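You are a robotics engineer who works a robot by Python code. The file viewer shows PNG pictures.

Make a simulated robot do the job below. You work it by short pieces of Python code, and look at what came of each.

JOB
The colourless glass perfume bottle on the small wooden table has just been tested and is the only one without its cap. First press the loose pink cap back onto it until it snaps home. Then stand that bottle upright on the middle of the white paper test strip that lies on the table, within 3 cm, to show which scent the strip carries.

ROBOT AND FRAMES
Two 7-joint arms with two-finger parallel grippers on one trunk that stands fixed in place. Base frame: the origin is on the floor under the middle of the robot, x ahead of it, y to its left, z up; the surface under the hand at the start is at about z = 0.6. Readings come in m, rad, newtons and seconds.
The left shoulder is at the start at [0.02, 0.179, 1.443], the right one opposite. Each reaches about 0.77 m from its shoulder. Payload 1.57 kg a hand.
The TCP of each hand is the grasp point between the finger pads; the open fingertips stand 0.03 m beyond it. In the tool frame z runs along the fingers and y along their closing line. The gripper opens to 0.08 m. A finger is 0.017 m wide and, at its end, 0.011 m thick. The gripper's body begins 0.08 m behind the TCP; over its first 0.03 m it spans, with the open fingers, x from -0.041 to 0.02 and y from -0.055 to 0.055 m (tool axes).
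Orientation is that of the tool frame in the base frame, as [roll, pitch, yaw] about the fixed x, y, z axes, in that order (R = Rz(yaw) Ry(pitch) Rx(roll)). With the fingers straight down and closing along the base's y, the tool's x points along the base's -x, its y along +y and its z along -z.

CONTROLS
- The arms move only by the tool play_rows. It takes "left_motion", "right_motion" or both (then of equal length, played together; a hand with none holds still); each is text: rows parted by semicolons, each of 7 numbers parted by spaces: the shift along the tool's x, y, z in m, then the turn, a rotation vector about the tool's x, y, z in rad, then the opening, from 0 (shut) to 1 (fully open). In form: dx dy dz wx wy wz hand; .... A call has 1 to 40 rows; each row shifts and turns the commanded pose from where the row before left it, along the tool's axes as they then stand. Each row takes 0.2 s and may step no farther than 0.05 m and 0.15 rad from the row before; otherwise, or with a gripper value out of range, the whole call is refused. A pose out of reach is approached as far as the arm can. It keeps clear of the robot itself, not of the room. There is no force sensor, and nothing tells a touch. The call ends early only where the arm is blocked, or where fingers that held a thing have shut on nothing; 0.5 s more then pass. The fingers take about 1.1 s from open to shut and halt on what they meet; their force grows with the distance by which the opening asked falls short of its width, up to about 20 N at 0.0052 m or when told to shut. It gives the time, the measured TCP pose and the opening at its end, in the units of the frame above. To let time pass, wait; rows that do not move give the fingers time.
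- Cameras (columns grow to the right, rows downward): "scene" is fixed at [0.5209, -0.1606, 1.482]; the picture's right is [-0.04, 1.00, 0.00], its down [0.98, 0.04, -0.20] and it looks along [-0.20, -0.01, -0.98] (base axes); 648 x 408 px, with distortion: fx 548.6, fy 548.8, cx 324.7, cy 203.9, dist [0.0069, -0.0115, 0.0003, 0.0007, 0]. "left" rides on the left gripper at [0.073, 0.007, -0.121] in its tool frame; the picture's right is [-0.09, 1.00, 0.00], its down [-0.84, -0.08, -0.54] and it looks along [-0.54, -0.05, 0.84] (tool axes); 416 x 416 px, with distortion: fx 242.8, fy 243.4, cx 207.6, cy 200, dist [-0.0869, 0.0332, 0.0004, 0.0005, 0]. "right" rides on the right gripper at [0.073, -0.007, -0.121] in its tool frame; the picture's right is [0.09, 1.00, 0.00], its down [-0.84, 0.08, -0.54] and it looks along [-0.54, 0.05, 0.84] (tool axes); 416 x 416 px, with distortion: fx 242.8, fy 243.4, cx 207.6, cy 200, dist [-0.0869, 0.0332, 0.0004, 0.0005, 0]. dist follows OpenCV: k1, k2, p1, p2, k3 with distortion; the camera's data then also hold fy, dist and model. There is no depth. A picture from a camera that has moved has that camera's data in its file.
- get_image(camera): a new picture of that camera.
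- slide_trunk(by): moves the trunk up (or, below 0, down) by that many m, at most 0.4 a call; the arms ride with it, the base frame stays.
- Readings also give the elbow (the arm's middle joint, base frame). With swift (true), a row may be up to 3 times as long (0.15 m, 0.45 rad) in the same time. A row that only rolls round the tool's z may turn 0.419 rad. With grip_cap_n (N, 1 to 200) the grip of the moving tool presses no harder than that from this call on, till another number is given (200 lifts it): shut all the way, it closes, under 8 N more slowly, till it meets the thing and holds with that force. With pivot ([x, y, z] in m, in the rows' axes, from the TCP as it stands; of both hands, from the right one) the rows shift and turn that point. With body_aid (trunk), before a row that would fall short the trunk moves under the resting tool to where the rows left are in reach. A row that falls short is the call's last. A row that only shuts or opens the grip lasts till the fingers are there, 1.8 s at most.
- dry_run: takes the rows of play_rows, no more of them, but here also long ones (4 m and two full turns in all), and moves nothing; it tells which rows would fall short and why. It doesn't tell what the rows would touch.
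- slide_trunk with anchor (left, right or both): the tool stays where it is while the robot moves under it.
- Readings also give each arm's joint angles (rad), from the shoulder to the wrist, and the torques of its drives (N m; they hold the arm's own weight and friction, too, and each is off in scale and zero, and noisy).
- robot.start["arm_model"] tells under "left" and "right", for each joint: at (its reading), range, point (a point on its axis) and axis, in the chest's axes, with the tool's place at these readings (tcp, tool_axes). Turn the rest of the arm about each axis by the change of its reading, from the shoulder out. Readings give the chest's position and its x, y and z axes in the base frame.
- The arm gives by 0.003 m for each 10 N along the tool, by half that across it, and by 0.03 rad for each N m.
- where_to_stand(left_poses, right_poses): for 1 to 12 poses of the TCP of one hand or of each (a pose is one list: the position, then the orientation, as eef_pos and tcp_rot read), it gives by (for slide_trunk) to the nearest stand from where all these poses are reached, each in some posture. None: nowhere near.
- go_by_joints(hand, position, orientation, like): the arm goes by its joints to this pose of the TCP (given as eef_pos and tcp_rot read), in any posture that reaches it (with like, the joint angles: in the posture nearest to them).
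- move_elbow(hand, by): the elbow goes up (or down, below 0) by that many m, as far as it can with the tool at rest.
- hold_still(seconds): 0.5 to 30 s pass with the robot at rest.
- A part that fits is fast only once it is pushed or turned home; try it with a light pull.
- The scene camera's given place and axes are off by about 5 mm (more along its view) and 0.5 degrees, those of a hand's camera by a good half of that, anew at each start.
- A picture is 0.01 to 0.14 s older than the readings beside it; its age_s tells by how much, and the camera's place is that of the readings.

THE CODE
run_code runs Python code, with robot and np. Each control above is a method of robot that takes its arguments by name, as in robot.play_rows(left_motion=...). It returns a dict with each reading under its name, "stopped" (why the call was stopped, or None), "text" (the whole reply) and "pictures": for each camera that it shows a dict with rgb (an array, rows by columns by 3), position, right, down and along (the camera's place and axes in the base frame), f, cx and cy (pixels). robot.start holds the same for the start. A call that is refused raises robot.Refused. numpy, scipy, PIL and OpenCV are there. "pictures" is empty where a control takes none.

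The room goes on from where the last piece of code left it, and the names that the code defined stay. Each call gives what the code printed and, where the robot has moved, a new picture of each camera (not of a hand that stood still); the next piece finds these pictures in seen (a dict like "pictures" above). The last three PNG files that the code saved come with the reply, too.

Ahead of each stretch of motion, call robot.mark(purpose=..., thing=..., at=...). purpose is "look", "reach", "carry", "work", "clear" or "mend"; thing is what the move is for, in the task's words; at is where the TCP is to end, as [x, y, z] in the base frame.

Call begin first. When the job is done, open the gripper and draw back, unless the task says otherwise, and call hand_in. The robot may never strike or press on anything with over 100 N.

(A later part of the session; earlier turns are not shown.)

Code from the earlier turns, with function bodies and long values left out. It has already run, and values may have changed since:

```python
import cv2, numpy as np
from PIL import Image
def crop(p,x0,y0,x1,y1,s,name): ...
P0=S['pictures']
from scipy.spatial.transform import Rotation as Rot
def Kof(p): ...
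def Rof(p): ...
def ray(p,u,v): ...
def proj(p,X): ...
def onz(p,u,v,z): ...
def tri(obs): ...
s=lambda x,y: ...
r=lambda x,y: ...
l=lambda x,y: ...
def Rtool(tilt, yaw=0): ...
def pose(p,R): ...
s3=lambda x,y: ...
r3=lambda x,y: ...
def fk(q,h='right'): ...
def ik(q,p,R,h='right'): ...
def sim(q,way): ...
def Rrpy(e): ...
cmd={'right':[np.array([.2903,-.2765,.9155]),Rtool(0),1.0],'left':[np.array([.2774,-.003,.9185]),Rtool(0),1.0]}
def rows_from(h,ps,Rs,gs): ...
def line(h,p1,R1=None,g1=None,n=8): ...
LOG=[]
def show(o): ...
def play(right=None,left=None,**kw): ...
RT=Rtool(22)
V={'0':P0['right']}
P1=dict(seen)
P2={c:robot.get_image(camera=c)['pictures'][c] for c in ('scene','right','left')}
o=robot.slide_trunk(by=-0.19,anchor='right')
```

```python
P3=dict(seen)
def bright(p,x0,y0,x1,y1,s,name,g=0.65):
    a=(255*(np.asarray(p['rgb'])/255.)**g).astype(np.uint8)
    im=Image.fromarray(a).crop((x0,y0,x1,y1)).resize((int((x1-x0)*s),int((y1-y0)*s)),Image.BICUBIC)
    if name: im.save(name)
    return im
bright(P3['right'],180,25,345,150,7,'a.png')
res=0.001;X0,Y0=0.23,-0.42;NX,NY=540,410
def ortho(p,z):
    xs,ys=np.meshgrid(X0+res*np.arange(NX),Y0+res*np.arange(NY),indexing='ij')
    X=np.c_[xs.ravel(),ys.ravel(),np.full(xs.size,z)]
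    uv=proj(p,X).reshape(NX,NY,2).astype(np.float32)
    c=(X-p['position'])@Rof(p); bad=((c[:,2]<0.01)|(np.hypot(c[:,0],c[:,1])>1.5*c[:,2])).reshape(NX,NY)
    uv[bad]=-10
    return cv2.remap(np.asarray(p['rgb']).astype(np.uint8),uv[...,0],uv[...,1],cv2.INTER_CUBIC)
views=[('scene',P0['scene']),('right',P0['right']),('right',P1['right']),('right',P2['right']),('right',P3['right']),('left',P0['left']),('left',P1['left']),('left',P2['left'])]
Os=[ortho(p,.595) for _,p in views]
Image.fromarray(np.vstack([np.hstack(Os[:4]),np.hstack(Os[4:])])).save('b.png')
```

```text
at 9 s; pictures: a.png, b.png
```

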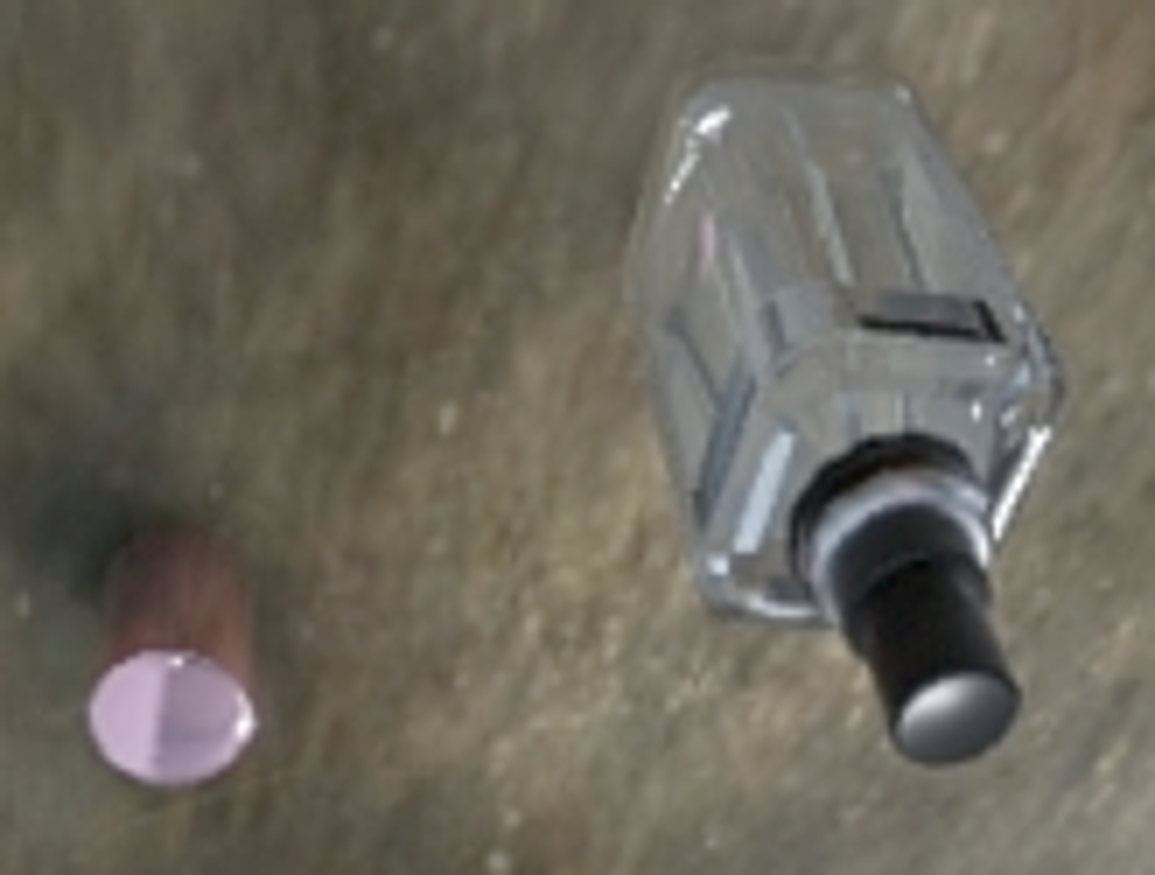

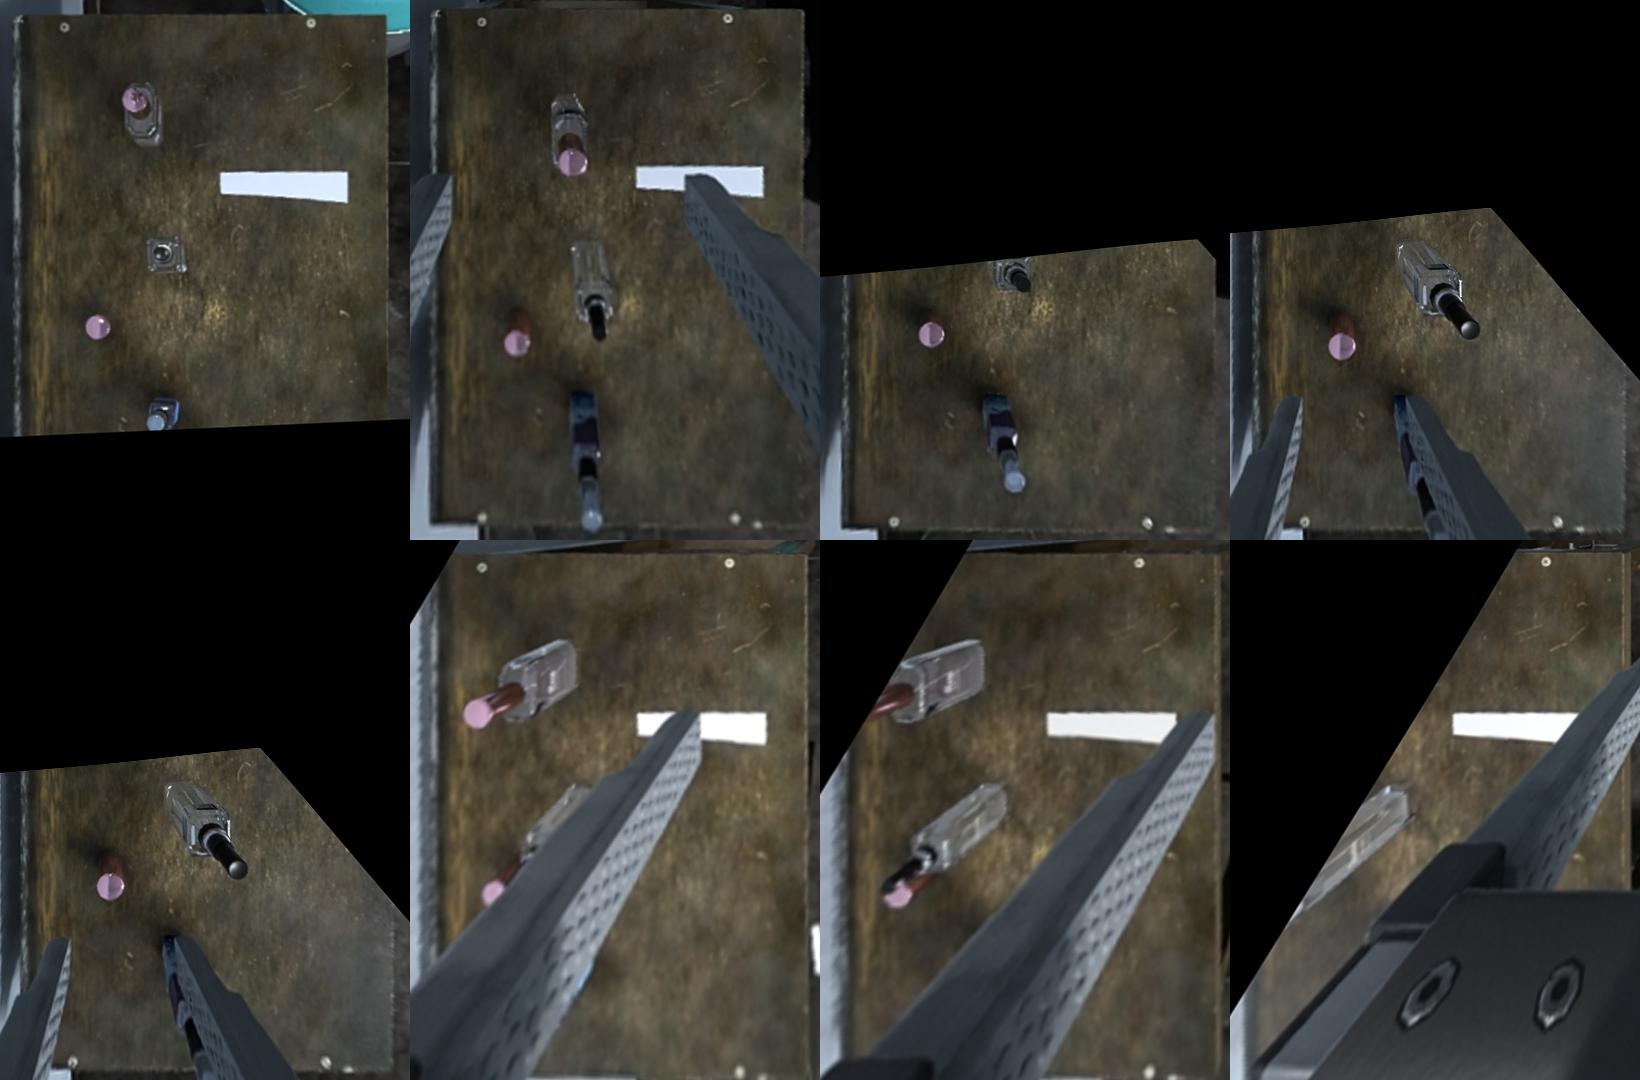

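```python
from scipy.optimize import least_squares
def hp(o):
    g=np.log(cv2.cvtColor(o,cv2.COLOR_RGB2GRAY).astype(np.float32)+15)
    return np.clip(cv2.GaussianBlur(g,(0,0),1.3)-cv2.GaussianBlur(g,(0,0),6),-.15,.15)
def match(A,B,i,j,h=16,sr=12):
    if i-h-sr<0 or j-h-sr<0 or i+h+sr>=NX or j+h+sr>=NY: return None
    T=A[i-h:i+h+1,j-h:j+h+1];W=B[i-h-sr:i+h+sr+1,j-h-sr:j+h+sr+1]
    if T.std()<1e-3 or W.std()<1e-3: return None
    m=cv2.matchTemplate(W,T,cv2.TM_CCOEFF_NORMED);a,b=np.unravel_index(m.argmax(),m.shape)
    if m[a,b]<0.62 or a in(0,2*sr) or b in (0,2*sr): return None
    f=lambda l,c,r:(l-r)/(2*(l-2*c+r))
    return i+a-sr+f(m[a-1,b],m[a,b],m[a+1,b]),j+b-sr+f(m[a,b-1],m[a,b],m[a,b+1])
def adj(p,d):
    q=dict(p);U,_,Vt=np.linalg.svd(Rof(p));R=U@Vt;q['position']=np.array(p['position'])+R@d[:3];R=R@Rot.from_rotvec(d[3:]).as_matrix()
    q['right'],q['down'],q['along']=R.T;return q
def nrm(p,uv):
    n=cv2.undistortPointsIter(np.array(uv,float).reshape(-1,1,2),Kof(p),np.array(p['dist'],float),None,None,(3,50,1e-9))[:,0]
    return np.c_[n,np.ones(len(n))]
CI={'scene':0,'right':1,'left':2}
def bundle(views,cur,z,sr):
    H=[hp(ortho(p,z)) for p in cur];M=[]
    for a in range(len(views)):
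        for b in range(a+1,len(views)):
            A=[];B=[]
            for i in range(29,NX,22):
                for j in range(50,370,22):
                    m=match(H[a],H[b],i,j,sr=sr)
                    if m: A.append([X0+res*i,Y0+res*j,z]);B.append([X0+res*m[0],Y0+res*m[1],z])
            if len(A)>5:
                ua,ub=proj(cur[a],A),proj(cur[b],B)
                ok=np.ones(len(A),bool)
                for k,u in((a,ua),(b,ub)):
                    hh,ww=cur[k]['rgb'].shape[:2]; ok&=(u[:,0]>12)&(u[:,1]>12)&(u[:,0]<ww-12)&(u[:,1]<hh-12)
                    if views[k][0]!='scene': ok&=u[:,1]<280
                    px=cv2.blur(np.asarray(cur[k]['rgb']).astype(np.float32),(9,9))[np.clip(u[:,1],0,hh-1).astype(int),np.clip(u[:,0],0,ww-1).astype(int)]
                    ok&=px[:,0]>px[:,2]+2
                if ok.sum()>5: M.append((a,b,nrm(cur[a],ua[ok]),nrm(cur[b],ub[ok])))
    n=len(views)
    def cams(x): return [adj(p,x[1+6*CI[c]:7+6*CI[c]]+(x[19+6*k:25+6*k] if c!='scene' else 0)) for k,(c,p) in enumerate(views)]
    sig=np.r_[[.005,.005,.008,.008,.008,.008],[.0025]*3+[.004]*3,[.0025]*3+[.004]*3,([.0007]*3+[.002]*3)*n]
    def f(x):
        C=cams(x);out=[x[1:]/sig]
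        for a,b,na,nb in M:
            Q=[]
            for k,nn in((a,na),(b,nb)):
                d=nn@Rof(C[k]).T;o=C[k]['position'];Q.append((o+d*((x[0]-o[2])/d[:,2:]))[:,:2])
            e=((Q[0]-Q[1])/0.0005);m=np.linalg.norm(e,axis=1,keepdims=True)+1e-9
            out.append((e/m*np.sqrt(np.log1p(m**2))).ravel())
        return np.concatenate(out)
    x=np.zeros(19+6*n);x[0]=z
    if 'XB' in globals(): x[:len(XB)]=XB[:len(x)]
    so=least_squares(f,x,x_scale=0.001,max_nfev=40)
    sd=np.sqrt(np.diag(np.linalg.inv(so.jac.T@so.jac)))
    print([(a,b,len(na)) for a,b,na,nb in M])
    print('z',so.x[0].round(4),sd[0].round(4),'med',np.median(abs(so.fun[len(sig):])).round(2));print(so.x[1:19].reshape(3,6).round(4));print(sd[1:19].reshape(3,6).round(4));print(so.x[19:].reshape(-1,6).round(4))
    return so.x,cams(so.x)
np.set_printoptions(suppress=True,linewidth=150)
XB,C=bundle(views,[p for _,p in views],.595,12)
XB,C=bundle(views,C,XB[0],4)
```

```text
[(0, 1, 181), (0, 2, 75), (0, 3, 64), (0, 4, 61), (0, 5, 160), (0, 6, 130), (0, 7, 48), (1, 2, 121), (1, 3, 102), (1, 4, 104), (1, 5, 149), (1, 6, 110), (1, 7, 42), (2, 3, 95), (2, 4, 96), (2, 5, 77), (2, 6, 54), (3, 4, 143), (3, 5, 56), (3, 6, 35), (4, 5, 55), (4, 6, 35), (5, 6, 133), (5, 7, 37), (6, 7, 55)]
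z 0.5998 0.002 med 0.22
[[ 0.0018 -0.0019  0.0006 -0.0001  0.007  -0.0006]
 [ 0.0009  0.003  -0.0013 -0.0051  0.0021 -0.003 ]
 [-0.0014  0.0008  0.0014  0.0021 -0.0012 -0.0013]]
[[0.002  0.0017 0.0016 0.0012 0.0014 0.002 ]
 [0.0017 0.0015 0.0014 0.0011 0.0018 0.0016]
 [0.0018 0.0016 0.0014 0.0012 0.0016 0.002 ]]
[[ 0.      0.      0.      0.      0.     -0.    ]
 [ 0.0004  0.0002  0.0005 -0.0014  0.     -0.0004]
 [-0.0002 -0.0005 -0.0004 -0.      0.0004 -0.0007]
 [-0.0006  0.0004 -0.0003  0.0003 -0.001   0.    ]
 [ 0.0004  0.0001  0.     -0.0002  0.0011  0.0004]
 [ 0.0003 -0.     -0.0003  0.0007 -0.0001 -0.0005]
 [-0.0007 -0.0006  0.0001 -0.0002 -0.0007 -0.0003]
 [ 0.0003  0.0007  0.0003  0.0001  0.0005  0.0004]]
[(0, 1, 178), (0, 2, 77), (0, 3, 68), (0, 4, 69), (0, 5, 155), (0, 6, 123), (0, 7, 42), (1, 2, 127), (1, 3, 112), (1, 4, 113), (1, 5, 167), (1, 6, 138), (1, 7, 43), (2, 3, 101), (2, 4, 101), (2, 5, 76), (2, 6, 51), (3, 4, 149), (3, 5, 55), (3, 6, 34), (4, 5, 55), (4, 6, 34), (5, 6, 129), (5, 7, 35), (6, 7, 52)]
z 0.5999 0.002 med 0.19
[[ 0.0011 -0.0019  0.0006 -0.0002  0.008  -0.0007]
 [ 0.001   0.0029 -0.0013 -0.0055  0.0022 -0.0029]
 [-0.0013  0.0008  0.0014  0.0019 -0.0011 -0.0013]]
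[[0.002  0.0016 0.0016 0.0012 0.0014 0.002 ]
 [0.0017 0.0015 0.0014 0.0011 0.0018 0.0016]
 [0.0018 0.0016 0.0014 0.0012 0.0015 0.002 ]]
[[-0.      0.      0.     -0.     -0.     -0.    ]
 [ 0.0004  0.0002  0.0005 -0.0012  0.0001 -0.0004]
 [-0.0002 -0.0004 -0.0004  0.0001  0.0004 -0.0007]
 [-0.0006  0.0003 -0.0002  0.     -0.0009  0.0001]
 [ 0.0004  0.0002  0.     -0.0003  0.001   0.0003]
 [ 0.0003 -0.0001 -0.0003  0.0007 -0.0001 -0.0005]
 [-0.0007 -0.0006  0.0001 -0.0001 -0.0007 -0.0002]
 [ 0.0003  0.0007  0.0004 -0.0001  0.0005  0.0003]]
at 9 s; pictures: none, as the robot has not moved
```

```python
def px(k,x0,y0,s,x,y): return (C[k],x0+x/s-.5,y0+y/s-.5)
capobs=lambda:[px(0,180,160,4,165,708),px(1,150,100,5,157,627),px(2,170,0,6,240,308),px(4,180,25,7,172,717),px(6,0,140,6,291,621)]
nozobs=lambda:[px(0,180,160,4,337,524),px(2,170,0,6,642,143),px(4,180,25,7,957,718),px(6,0,140,6,266,605)]
print(tri(capobs()),tri(nozobs()))
def over(p,box,s,circ,name=None,pts=()):
    im=np.array(bright(p,*box,s,None))
    for (x,y,z,r) in circ:
        a=np.linspace(0,2*np.pi,40);uv=proj(p,np.c_[x+r*np.cos(a),y+r*np.sin(a),np.full(40,z)])
        for u in (uv-box[:2]+.5)*s: cv2.circle(im,(int(round(u[0])),int(round(u[1]))),1,(0,255,0),-1)
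    for X in pts:
        u=(proj(p,X)[0]-box[:2]+.5)*s; cv2.circle(im,(int(round(u[0])),int(round(u[1]))),2,(255,0,0),-1)
    if name: Image.fromarray(im).save(name)
    return im
cp=tri(capobs())[0];nz=tri(nozobs())[0]
circ=[(*cp,.012),(cp[0],cp[1],.6,.012),(*nz,.0058),(nz[0],nz[1],.675,.0105),(nz[0],nz[1],.667,.0105)]
over(C[4],(180,25,345,150),7,circ,'a.png')
over(C[6],(30,195,90,255),14,circ,'b.png')
over(C[0],(200,270,290,355),10,circ,'c.png')
```

```text
(array([ 0.553 , -0.308 ,  0.6302]), [0.0003, 0.0002, 0.0001, 0.0001, 0.0004]) (array([ 0.4851, -0.2403,  0.7032]), [0.0003, 0.0006, 0.0007, 0.0007])
at 9 s; pictures: a.png, b.png, c.png
```

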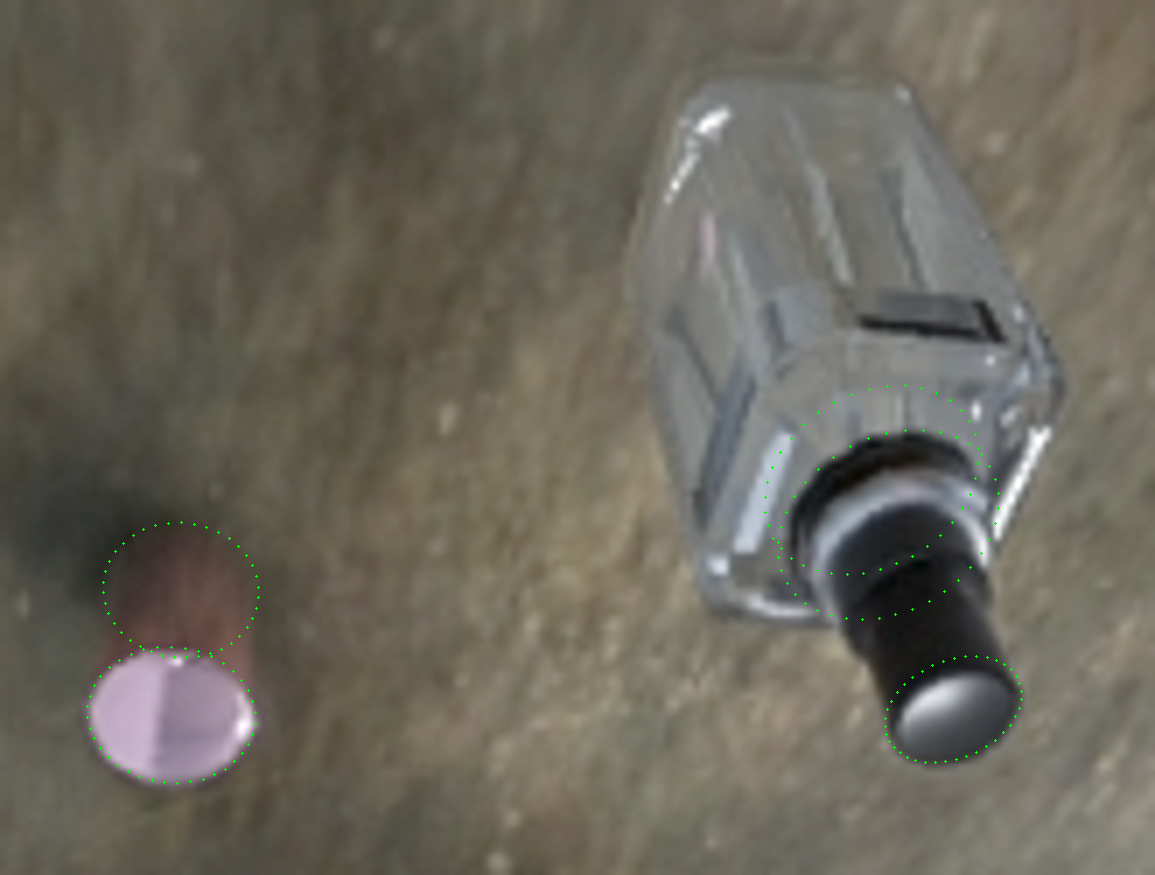

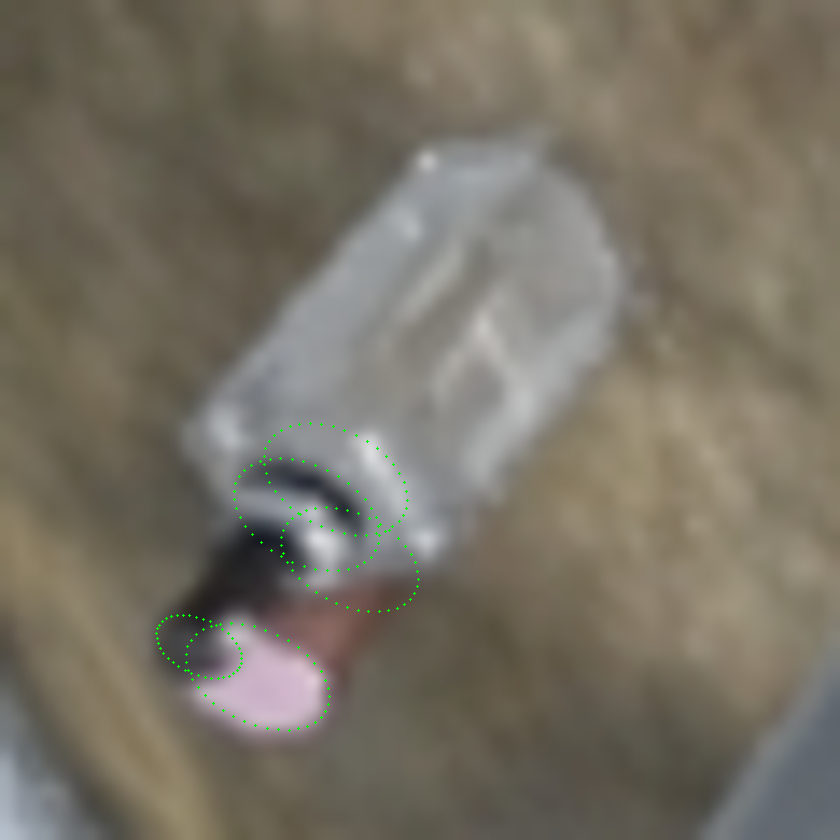

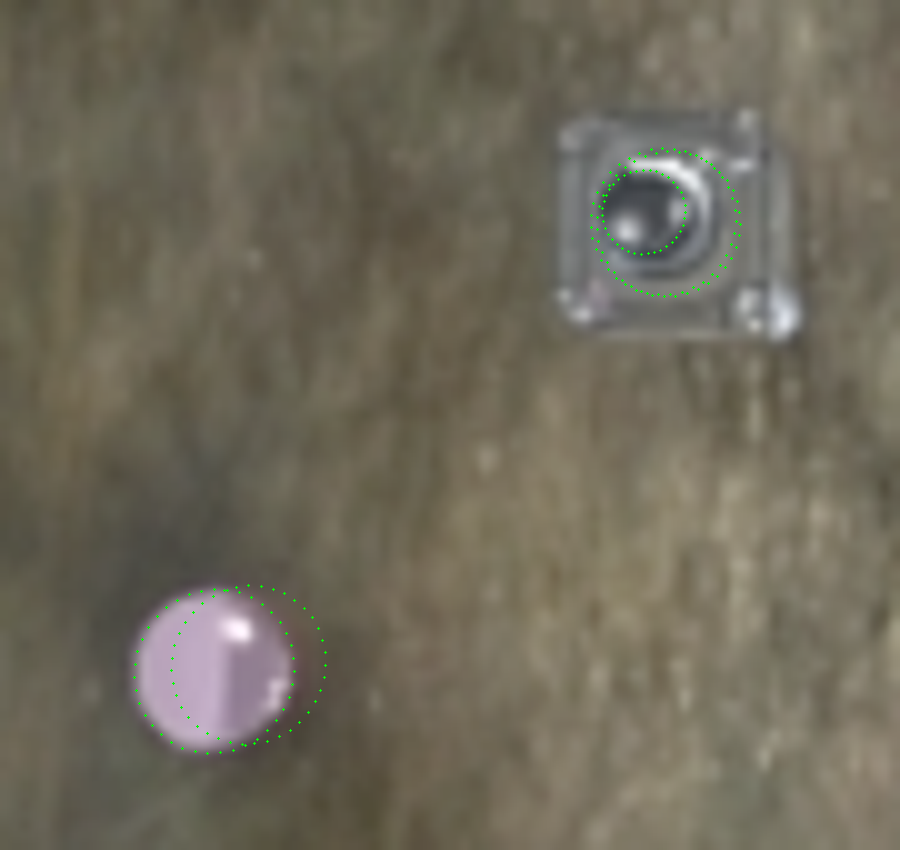

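```python
o=LOG[-1];pt=np.array(o['right_eef_pos']);Rt=Rrpy(o['right_tcp_rot']);w=o['right_opening']/2
cam=adj(P3['right'],XB[7:13])
print(Rt.T@(cam['position']-pt), Rt.T@(P3['right']['position']-pt))
pts=[pt+Rt@np.array([x,y,z]) for x in(-.0085,.0085) for y in(-w,w) for z in (.03,.02,.01,0,-.01,-.02,-.03)]
over(cam,(120,140,290,260),7,[],'a.png',pts)
print(robot.dry_run(right_motion=line('right',[.546,-.308,.637],n=6)[0])['text'])
```

```text
[ 0.07346291 -0.00695639 -0.12165692] [ 0.07513353 -0.00816436 -0.11902519]
right hand would fall short: row 4, 5, 6 (row 4: the arm is stretched; short by 0.019 m and 0.0 rad; no clear posture reaches the last pose from here; with body_aid the robot looks for a place from which the rows are in reach)
at 9 s; pictures: scene, a.png
```

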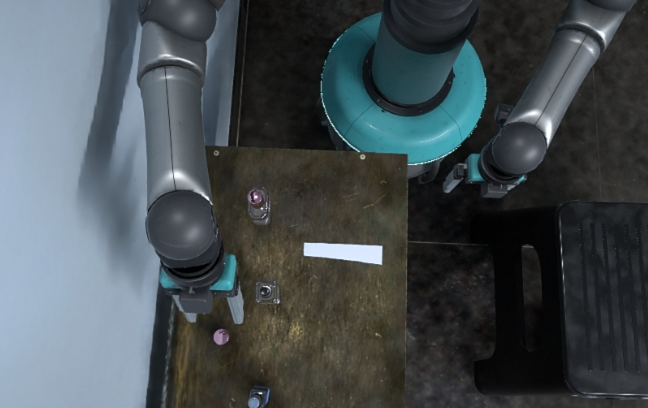

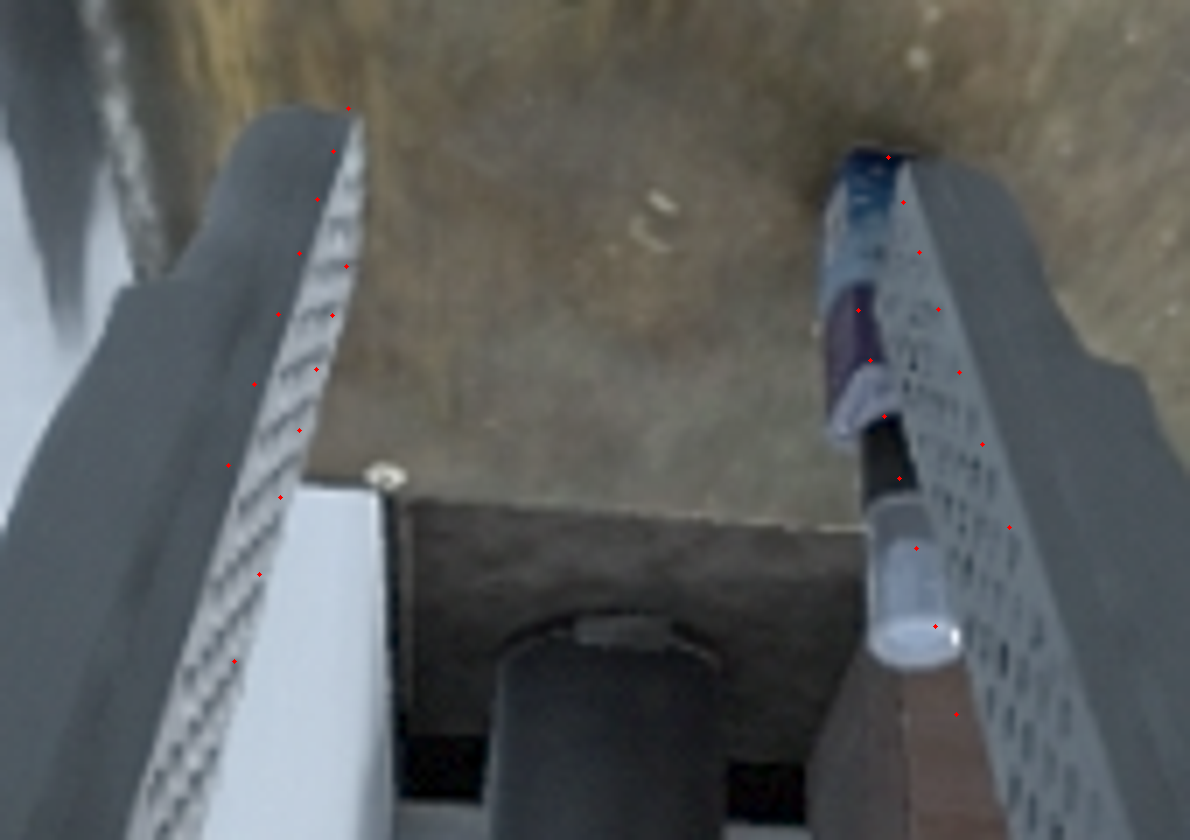

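```python
def true_tcp(k,o):
    # hand pose implied by the adjusted camera k
    pt=np.array(o['right_eef_pos']);Rt=Rrpy(o['right_tcp_rot']);c0=adj(views[k][1],XB[7:13])
    D=Rof(C[k])@Rof(c0).T
    return C[k]['position']+D@(pt-c0['position']),D@Rt
print(true_tcp(4,LOG[-1])[0],true_tcp(3,LOG[-2])[0])
cmd['right'][0]=np.array([.5107,-.3049,.7420]);cmd['left'][0]=np.array([.2774,.10,.5535])
mv=line('right',[.546,-.3095,.6375],n=7)
t=robot.dry_run(right_motion=mv[0])['text'];print(t)
if 'every row' in t:
    robot.mark(purpose='reach',thing='loose pink cap',at=[.546,-.3095,.6375])
    o=play(right=mv)
    P4={c:robot.get_image(camera=c)['pictures'][c] for c in ('scene','right')}
    over(adj(P4['right'],XB[7:13]),(130,110,290,240),7,circ[:2],'a.png')
```

```text
[ 0.51056691 -0.30421674  0.7427407 ] [ 0.51075472 -0.30579575  0.74141157]
every row is in reach
stopped None t 10.7
  right_eef_pos [0.5437, -0.31, 0.6362]
  right_tcp_rot [-3.138, 0.385, -3.135]
  right_opening 0.0522
  right_elbow [0.2024, -0.2975, 0.884]
  right_joint angles [0.649, 0.466, -0.428, 0.927, 0.604, -1.08, 0.026]
  right_joint torques [12.14, 3.7, 2.6, 4.2, -0.09, 0.37, 0.02]
  left_eef_pos [0.2775, 0.1, 0.5537]
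  chest position [-0.0008, -0.0001, 1.0778]
at 11 s; pictures: scene, right, a.png
```

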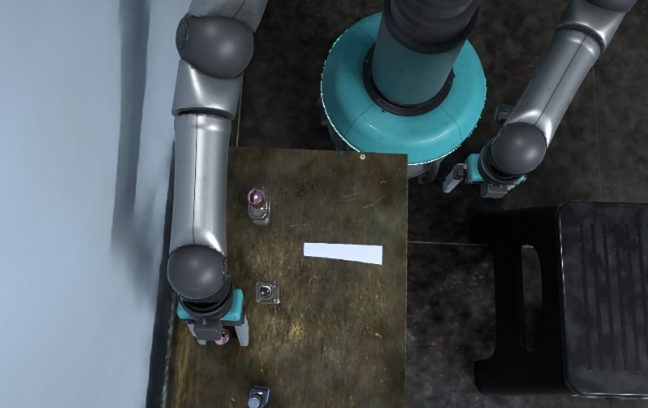

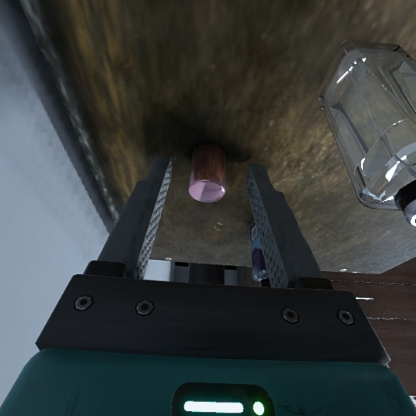

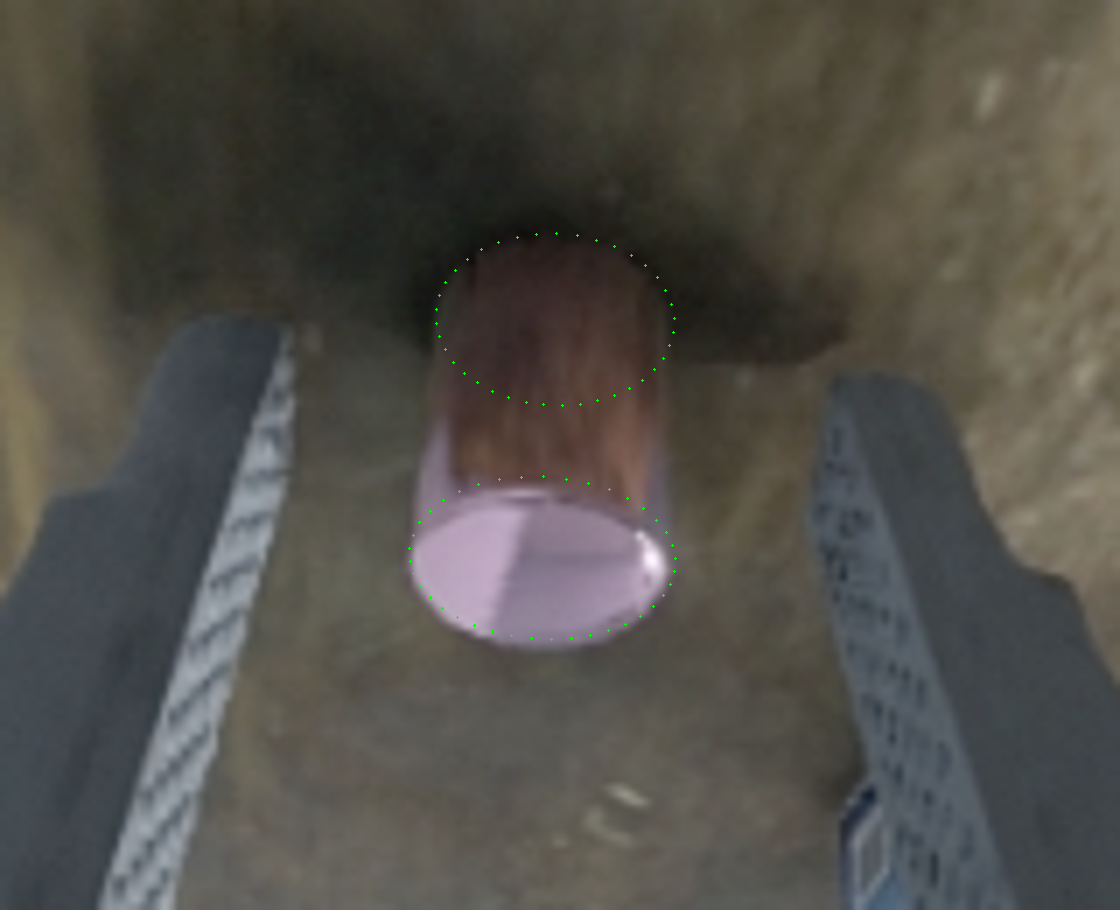

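```python
views.append(('right',P4['right']));C.append(adj(P4['right'],XB[7:13]));O4=LOG[-1]
XB,C=bundle(views,C,XB[0],5)
print(true_tcp(8,O4))
print(tri(capobs()+[px(8,130,110,7,540,570)]),tri(nozobs()))
robot.mark(purpose='reach',thing='loose pink cap',at=[.545,-.3095,.637])
o=robot.play_rows(right_motion='0 0 0 0 0 0 0');cmd['right'][2]=0.;show(o)
P5={c:robot.get_image(camera=c)['pictures'][c] for c in ('scene','right')}
over(adj(P5['right'],XB[7:13]),(130,110,290,240),7,circ[:2],'a.png')
over(C[8],(300,25,416,240),5,circ[2:],'b.png')
```

```text
[(0, 1, 179), (0, 2, 78), (0, 3, 68), (0, 4, 68), (0, 5, 157), (0, 6, 123), (0, 7, 43), (0, 8, 25), (1, 2, 127), (1, 3, 112), (1, 4, 113), (1, 5, 167), (1, 6, 138), (1, 7, 43), (1, 8, 39), (2, 3, 101), (2, 4, 101), (2, 5, 76), (2, 6, 51), (2, 8, 40), (3, 4, 149), (3, 5, 55), (3, 6, 34), (3, 8, 51), (4, 5, 55), (4, 6, 34), (4, 8, 51), (5, 6, 131), (5, 7, 35), (5, 8, 18), (6, 7, 53), (6, 8, 15)]
z 0.6009 0.0018 med 0.19
[[ 0.0011 -0.002   0.0015  0.      0.008  -0.0005]
 [ 0.0014  0.0032 -0.0013 -0.0051  0.0022 -0.0026]
 [-0.0016  0.0012  0.0015  0.002  -0.0013 -0.0012]]
[[0.002  0.0016 0.0015 0.0012 0.0013 0.002 ]
 [0.0017 0.0015 0.0014 0.0009 0.0017 0.0015]
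 [0.0017 0.0016 0.0014 0.0012 0.0015 0.0019]]
[[ 0.     -0.     -0.      0.     -0.     -0.    ]
 [ 0.0004  0.0002  0.0006 -0.0015 -0.0001 -0.0005]
 [-0.0002 -0.0006 -0.0005 -0.      0.0003 -0.0008]
 [-0.0006  0.0004 -0.0006 -0.0003 -0.0011 -0.    ]
 [ 0.0004  0.0002 -0.0004 -0.0006  0.0008  0.0002]
 [ 0.0004 -0.0001 -0.0003  0.0007 -0.     -0.0004]
 [-0.0007 -0.0006  0.0002 -0.     -0.0007 -0.0001]
 [ 0.0002  0.0008  0.0002 -0.0002  0.0004  0.0002]
 [ 0.0001  0.0001  0.0007  0.0012  0.0007  0.0004]]
(array([ 0.54425815, -0.30978512,  0.63572293]), array([[-0.9272492 , -0.00554422,  0.37440378],
       [-0.00614409,  0.99998104, -0.0004086 ],
       [-0.37439441, -0.00267925, -0.92726568]]))
(array([ 0.5524, -0.3076,  0.6313]), [0.0002, 0.0003, 0.0002, 0.0001, 0.0004, 0.0003]) (array([ 0.4848, -0.2401,  0.704 ]), [0.0003, 0.0006, 0.0007, 0.0007])
stopped None t 11.7
  right_eef_pos [0.5437, -0.3101, 0.6366]
  right_tcp_rot [-3.136, 0.385, -3.133]
  right_opening 0.0226
  right_elbow [0.2022, -0.2978, 0.8832]
  right_joint angles [0.648, 0.466, -0.428, 0.93, 0.604, -1.08, 0.028]
  right_joint torques [11.89, 4.11, 2.77, 3.91, 0.01, 0.36, -0.01]
  left_eef_pos [0.2775, 0.1, 0.5537]
  chest position [-0.0009, -0.0001, 1.0778]
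at 12 s; pictures: scene, right, a.png, b.png
```

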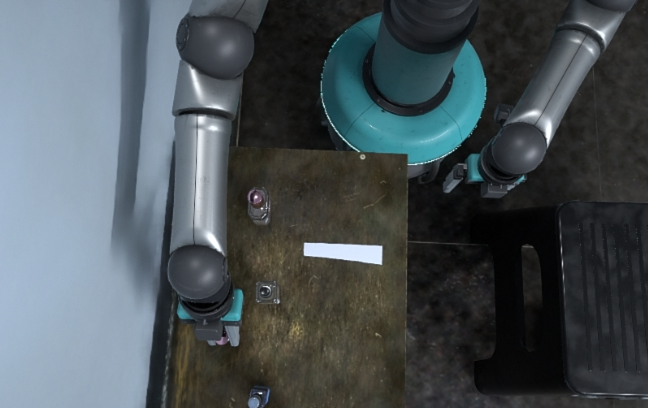

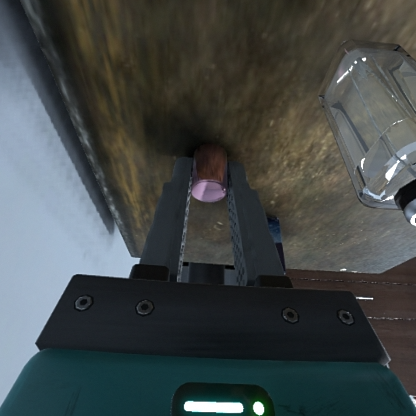

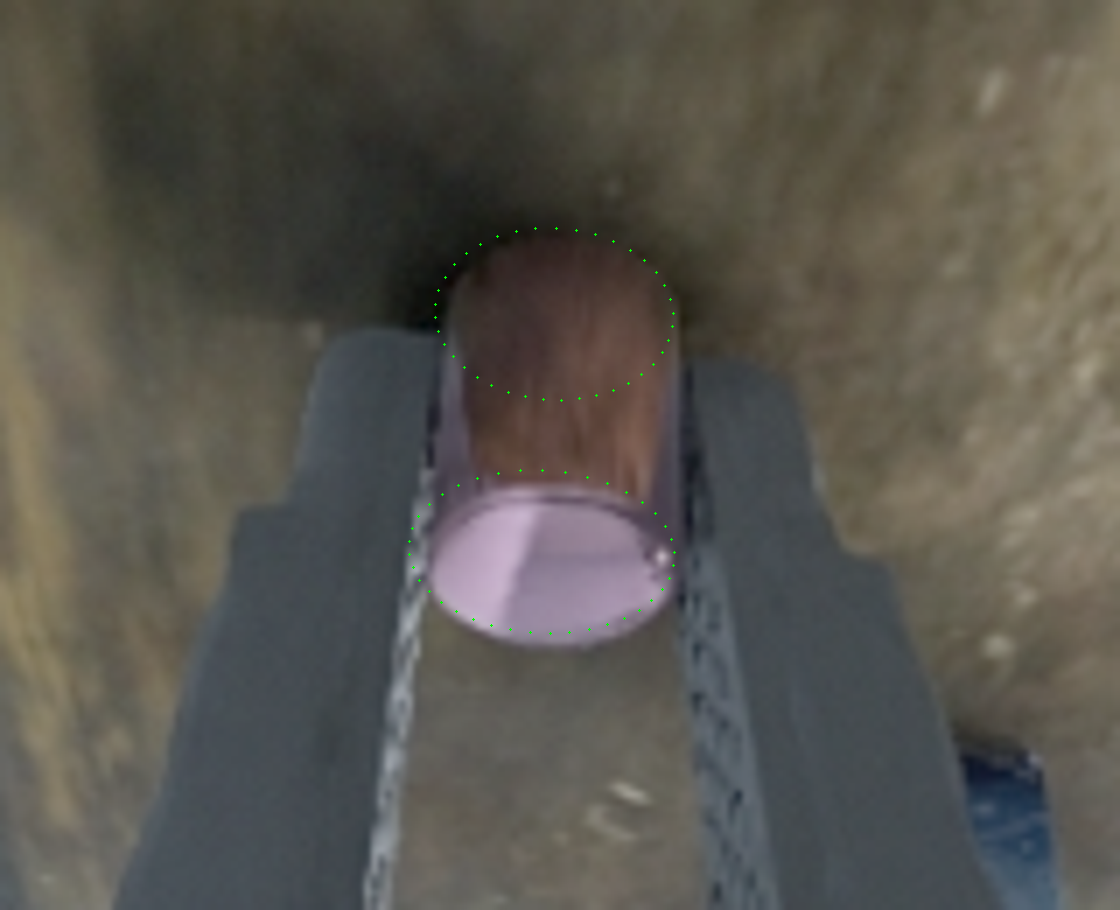

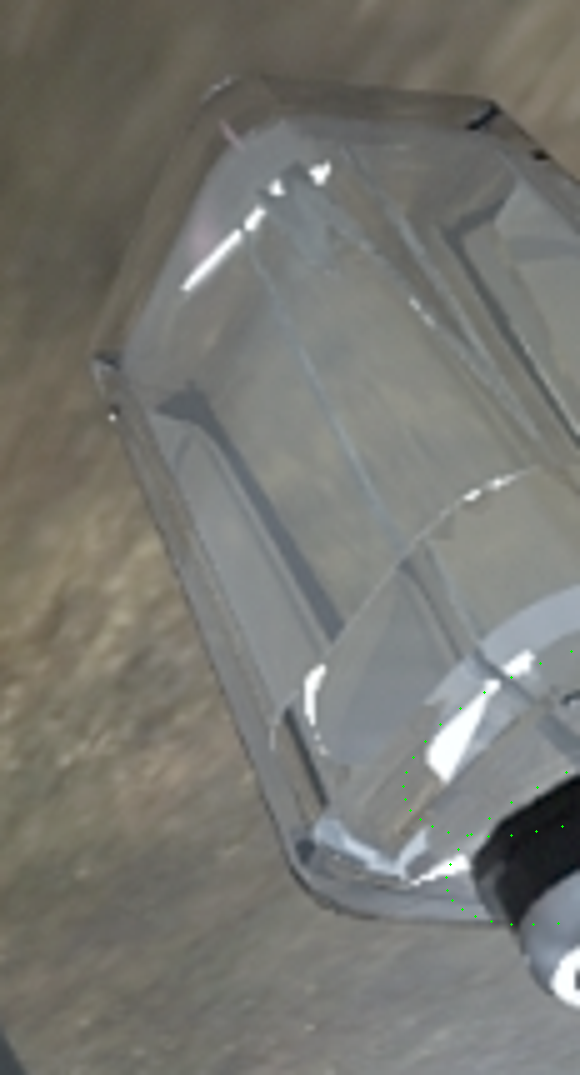

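```python
def bez(h,ctrl,n,R1=None,g1=None):
    p0,R0,g0=cmd[h];R1=R0 if R1 is None else R1;g1=g0 if g1 is None else g1
    P=[p0]+[p0+np.array(c) for c in ctrl]
    a=(1-np.cos(np.pi*np.arange(1,n+1)/n))/2
    def ev(t):
        Q=list(P)
        while len(Q)>1:Q=[(1-t)*u+t*v for u,v in zip(Q[:-1],Q[1:])]
        return Q[0]
    w=Rot.from_matrix(R0.T@R1).as_rotvec()
    return rows_from(h,[ev(t) for t in a],[R0@Rot.from_rotvec(w*t).as_matrix() for t in a],[g0+(g1-g0)*t for t in a])
# cap in the camera's own frame
capW=onz(*px(8,130,110,7,551,570),.6313);print(capW)
capT=Rof(C[8]).T@(capW-C[8]['position']);capB=Rof(C[8]).T@(np.r_[capW[:2],XB[0]]-C[8]['position'])
mv=bez('right',[(0,0,.11),(-.02,.02,.135),(-.0676,.0666,.1135)],12)
robot.mark(purpose='carry',thing='pink cap onto the colourless perfume bottle',at=[.477,-.243,.749])
o=play(right=mv);O6=o
P6={c:robot.get_image(camera=c)['pictures'][c] for c in ('scene','right')}
views.append(('right',P6['right']));C.append(adj(P6['right'],XB[7:13]))
XB,C=bundle(views,C,XB[0],5)
nz=tri(nozobs())[0]
ct=C[9]['position']+Rof(C[9])@capT;cb=C[9]['position']+Rof(C[9])@capB
print('tcp',true_tcp(9,O6)[0],'cap top',ct,'bottom',cb,'nozzle',nz)
over(C[9],(160,50,270,210),7,[(*ct,.012),(*cb,.012),(*nz,.0058),(nz[0],nz[1],.674,.009),(nz[0],nz[1],.682,.009)],'a.png')
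bright(P6['right'],160,50,270,210,7,'b.png')
```

```text
[ 0.55277412 -0.30662161  0.6313    ]
stopped None t 14.6
  right_eef_pos [0.4778, -0.2424, 0.7488]
  right_tcp_rot [-3.138, 0.386, -3.137]
  right_opening 0.0226
  right_elbow [0.1571, -0.3346, 0.8719]
  right_joint angles [0.469, 0.597, -0.384, 1.731, 0.583, -1.574, 0.401]
  right_joint torques [9.81, 3.99, 3.91, 3.68, -0.09, 0.33, -0.01]
  left_eef_pos [0.2775, 0.1001, 0.5536]
  chest position [-0.0009, -0.0001, 1.0778]
[(0, 1, 178), (0, 2, 78), (0, 3, 69), (0, 4, 68), (0, 5, 156), (0, 6, 122), (0, 7, 43), (0, 8, 25), (0, 9, 99), (1, 2, 127), (1, 3, 114), (1, 4, 115), (1, 5, 167), (1, 6, 137), (1, 7, 43), (1, 8, 41), (1, 9, 116), (2, 3, 100), (2, 4, 100), (2, 5, 76), (2, 6, 54), (2, 8, 40), (2, 9, 93), (3, 4, 149), (3, 5, 54), (3, 6, 34), (3, 8, 54), (3, 9, 75), (4, 5, 54), (4, 6, 34), (4, 8, 53), (4, 9, 75), (5, 6, 132), (5, 7, 35), (5, 8, 19), (5, 9, 80), (6, 7, 53), (6, 8, 15), (6, 9, 68), (7, 9, 12), (8, 9, 25)]
z 0.6019 0.0018 med 0.19
[[ 0.001  -0.0018  0.0012  0.      0.0082  0.0002]
 [ 0.0015  0.0037 -0.0019 -0.0054  0.0016 -0.0024]
 [-0.0016  0.002   0.0013  0.0019 -0.0017 -0.0008]]
[[0.002  0.0016 0.0015 0.0011 0.0013 0.0019]
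 [0.0017 0.0015 0.0013 0.0009 0.0017 0.0014]
 [0.0017 0.0016 0.0014 0.0012 0.0015 0.0019]]
[[ 0.      0.      0.      0.     -0.      0.    ]
 [ 0.0006  0.0003  0.0009 -0.0013  0.0001 -0.0001]
 [-0.0001 -0.0005 -0.0002  0.0001  0.0003 -0.0006]
 [-0.0006  0.0006 -0.0003 -0.0001 -0.001   0.0002]
 [ 0.0005  0.0004 -0.0001 -0.0004  0.0008  0.0005]
 [ 0.0005 -0.0001 -0.0003  0.0007  0.0001 -0.0003]
 [-0.0008 -0.0006  0.0002 -0.0001 -0.0007 -0.    ]
 [ 0.0002  0.0009  0.0003 -0.0002  0.0002  0.0001]
 [ 0.0001  0.0005  0.0009  0.0017  0.0006  0.0006]
 [-0.0003 -0.0011 -0.0014 -0.0014 -0.0006 -0.0011]]
tcp [ 0.47620511 -0.24292869  0.74892528] cap top [ 0.48536135 -0.24065092  0.74517734] bottom [ 0.48541584 -0.24067172  0.71473358] nozzle [ 0.485  -0.24    0.7049]
at 15 s; pictures: scene, right, a.png, b.png
```

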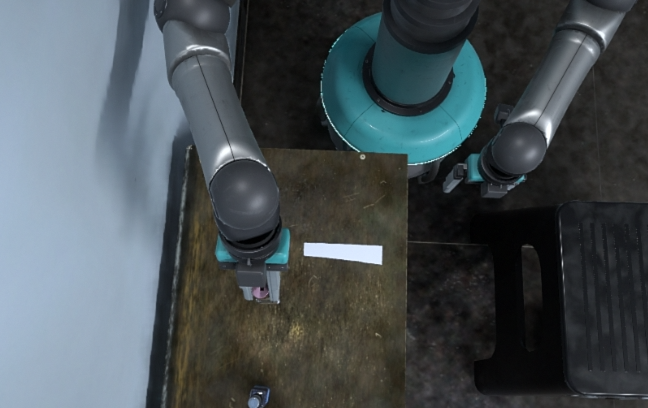

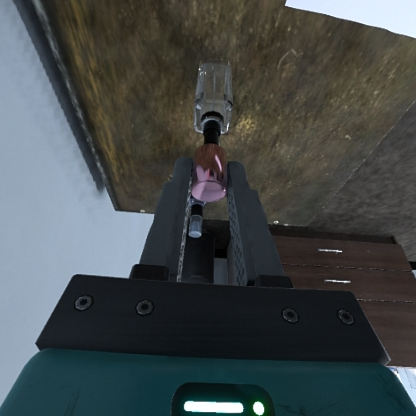

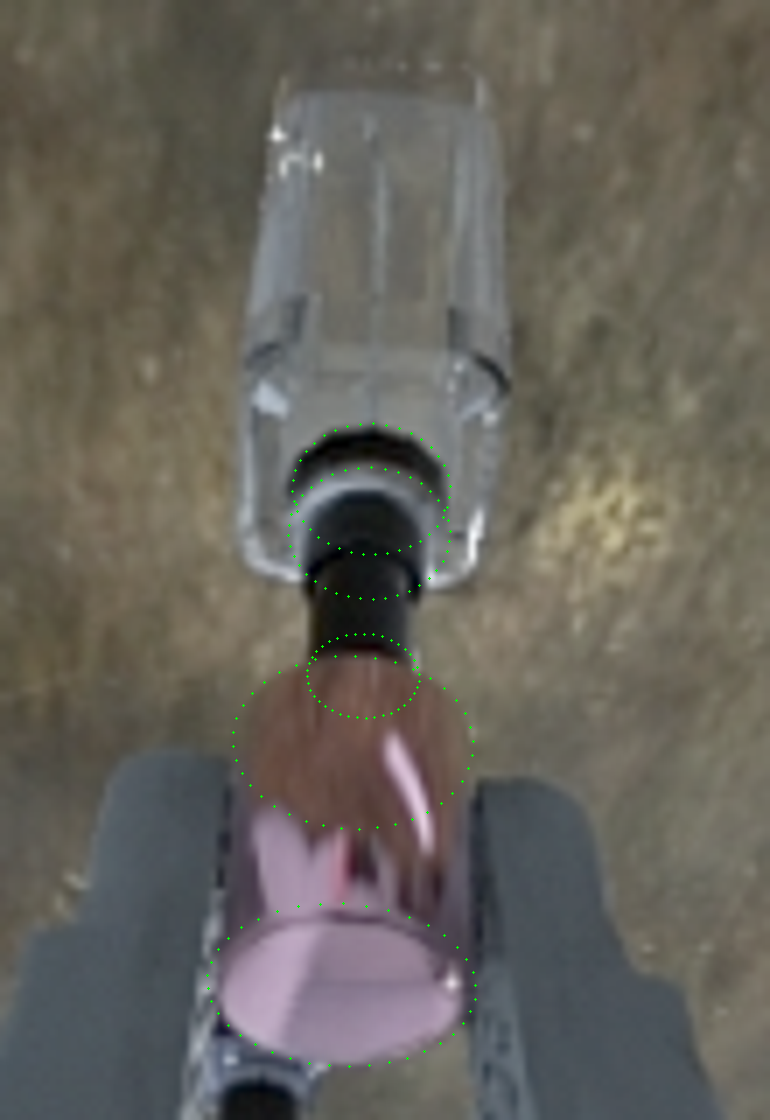

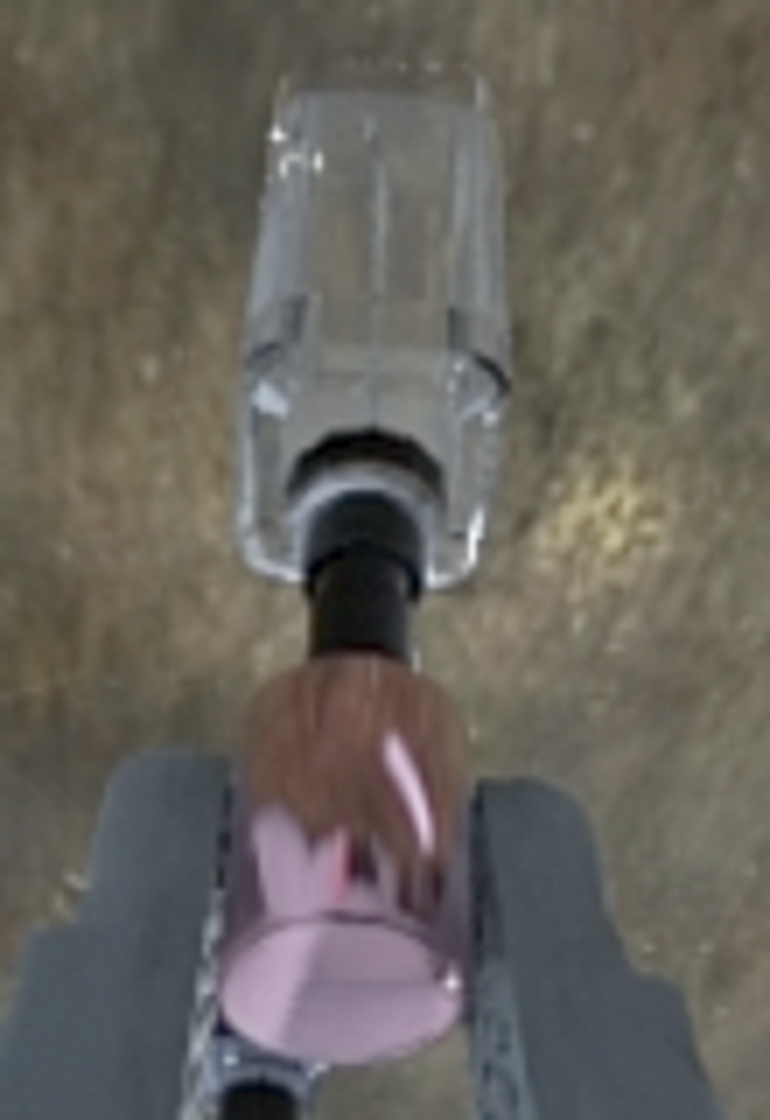

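```python
sc=adj(P6['scene'],XB[1:7])
over(sc,(235,265,295,315),14,[(*ct,.0117),(*cb,.0117)],'a.png')
over(C[4],(270,70,340,145),13,[(nz[0],nz[1],nz[2],.0056),(nz[0],nz[1],.675,.009),(nz[0],nz[1],.682,.009),(nz[0],nz[1],.691,.0068)],'b.png')
print(tri([px(0,180,160,4,298,149),px(1,150,100,5,318,268),px(5,20,120,5,152,291)]))
st=[onz(*px(0,180,160,4,*u),XB[0]) for u in ((497,330),(495,382),(809,343),(807,419))];print(np.array(st),np.mean(st,0))
```

```text
(array([ 0.3523, -0.262 ,  0.7105]), [0.0005, 0.0008, 0.0003])
[[ 0.40029606 -0.1915642   0.60188378]
 [ 0.42130585 -0.19131087  0.60188378]
 [ 0.40005973 -0.06566332  0.60188378]
 [ 0.4306726  -0.06581888  0.60188378]] [ 0.41308356 -0.12858932  0.60188378]
at 15 s; pictures: a.png, b.png
```

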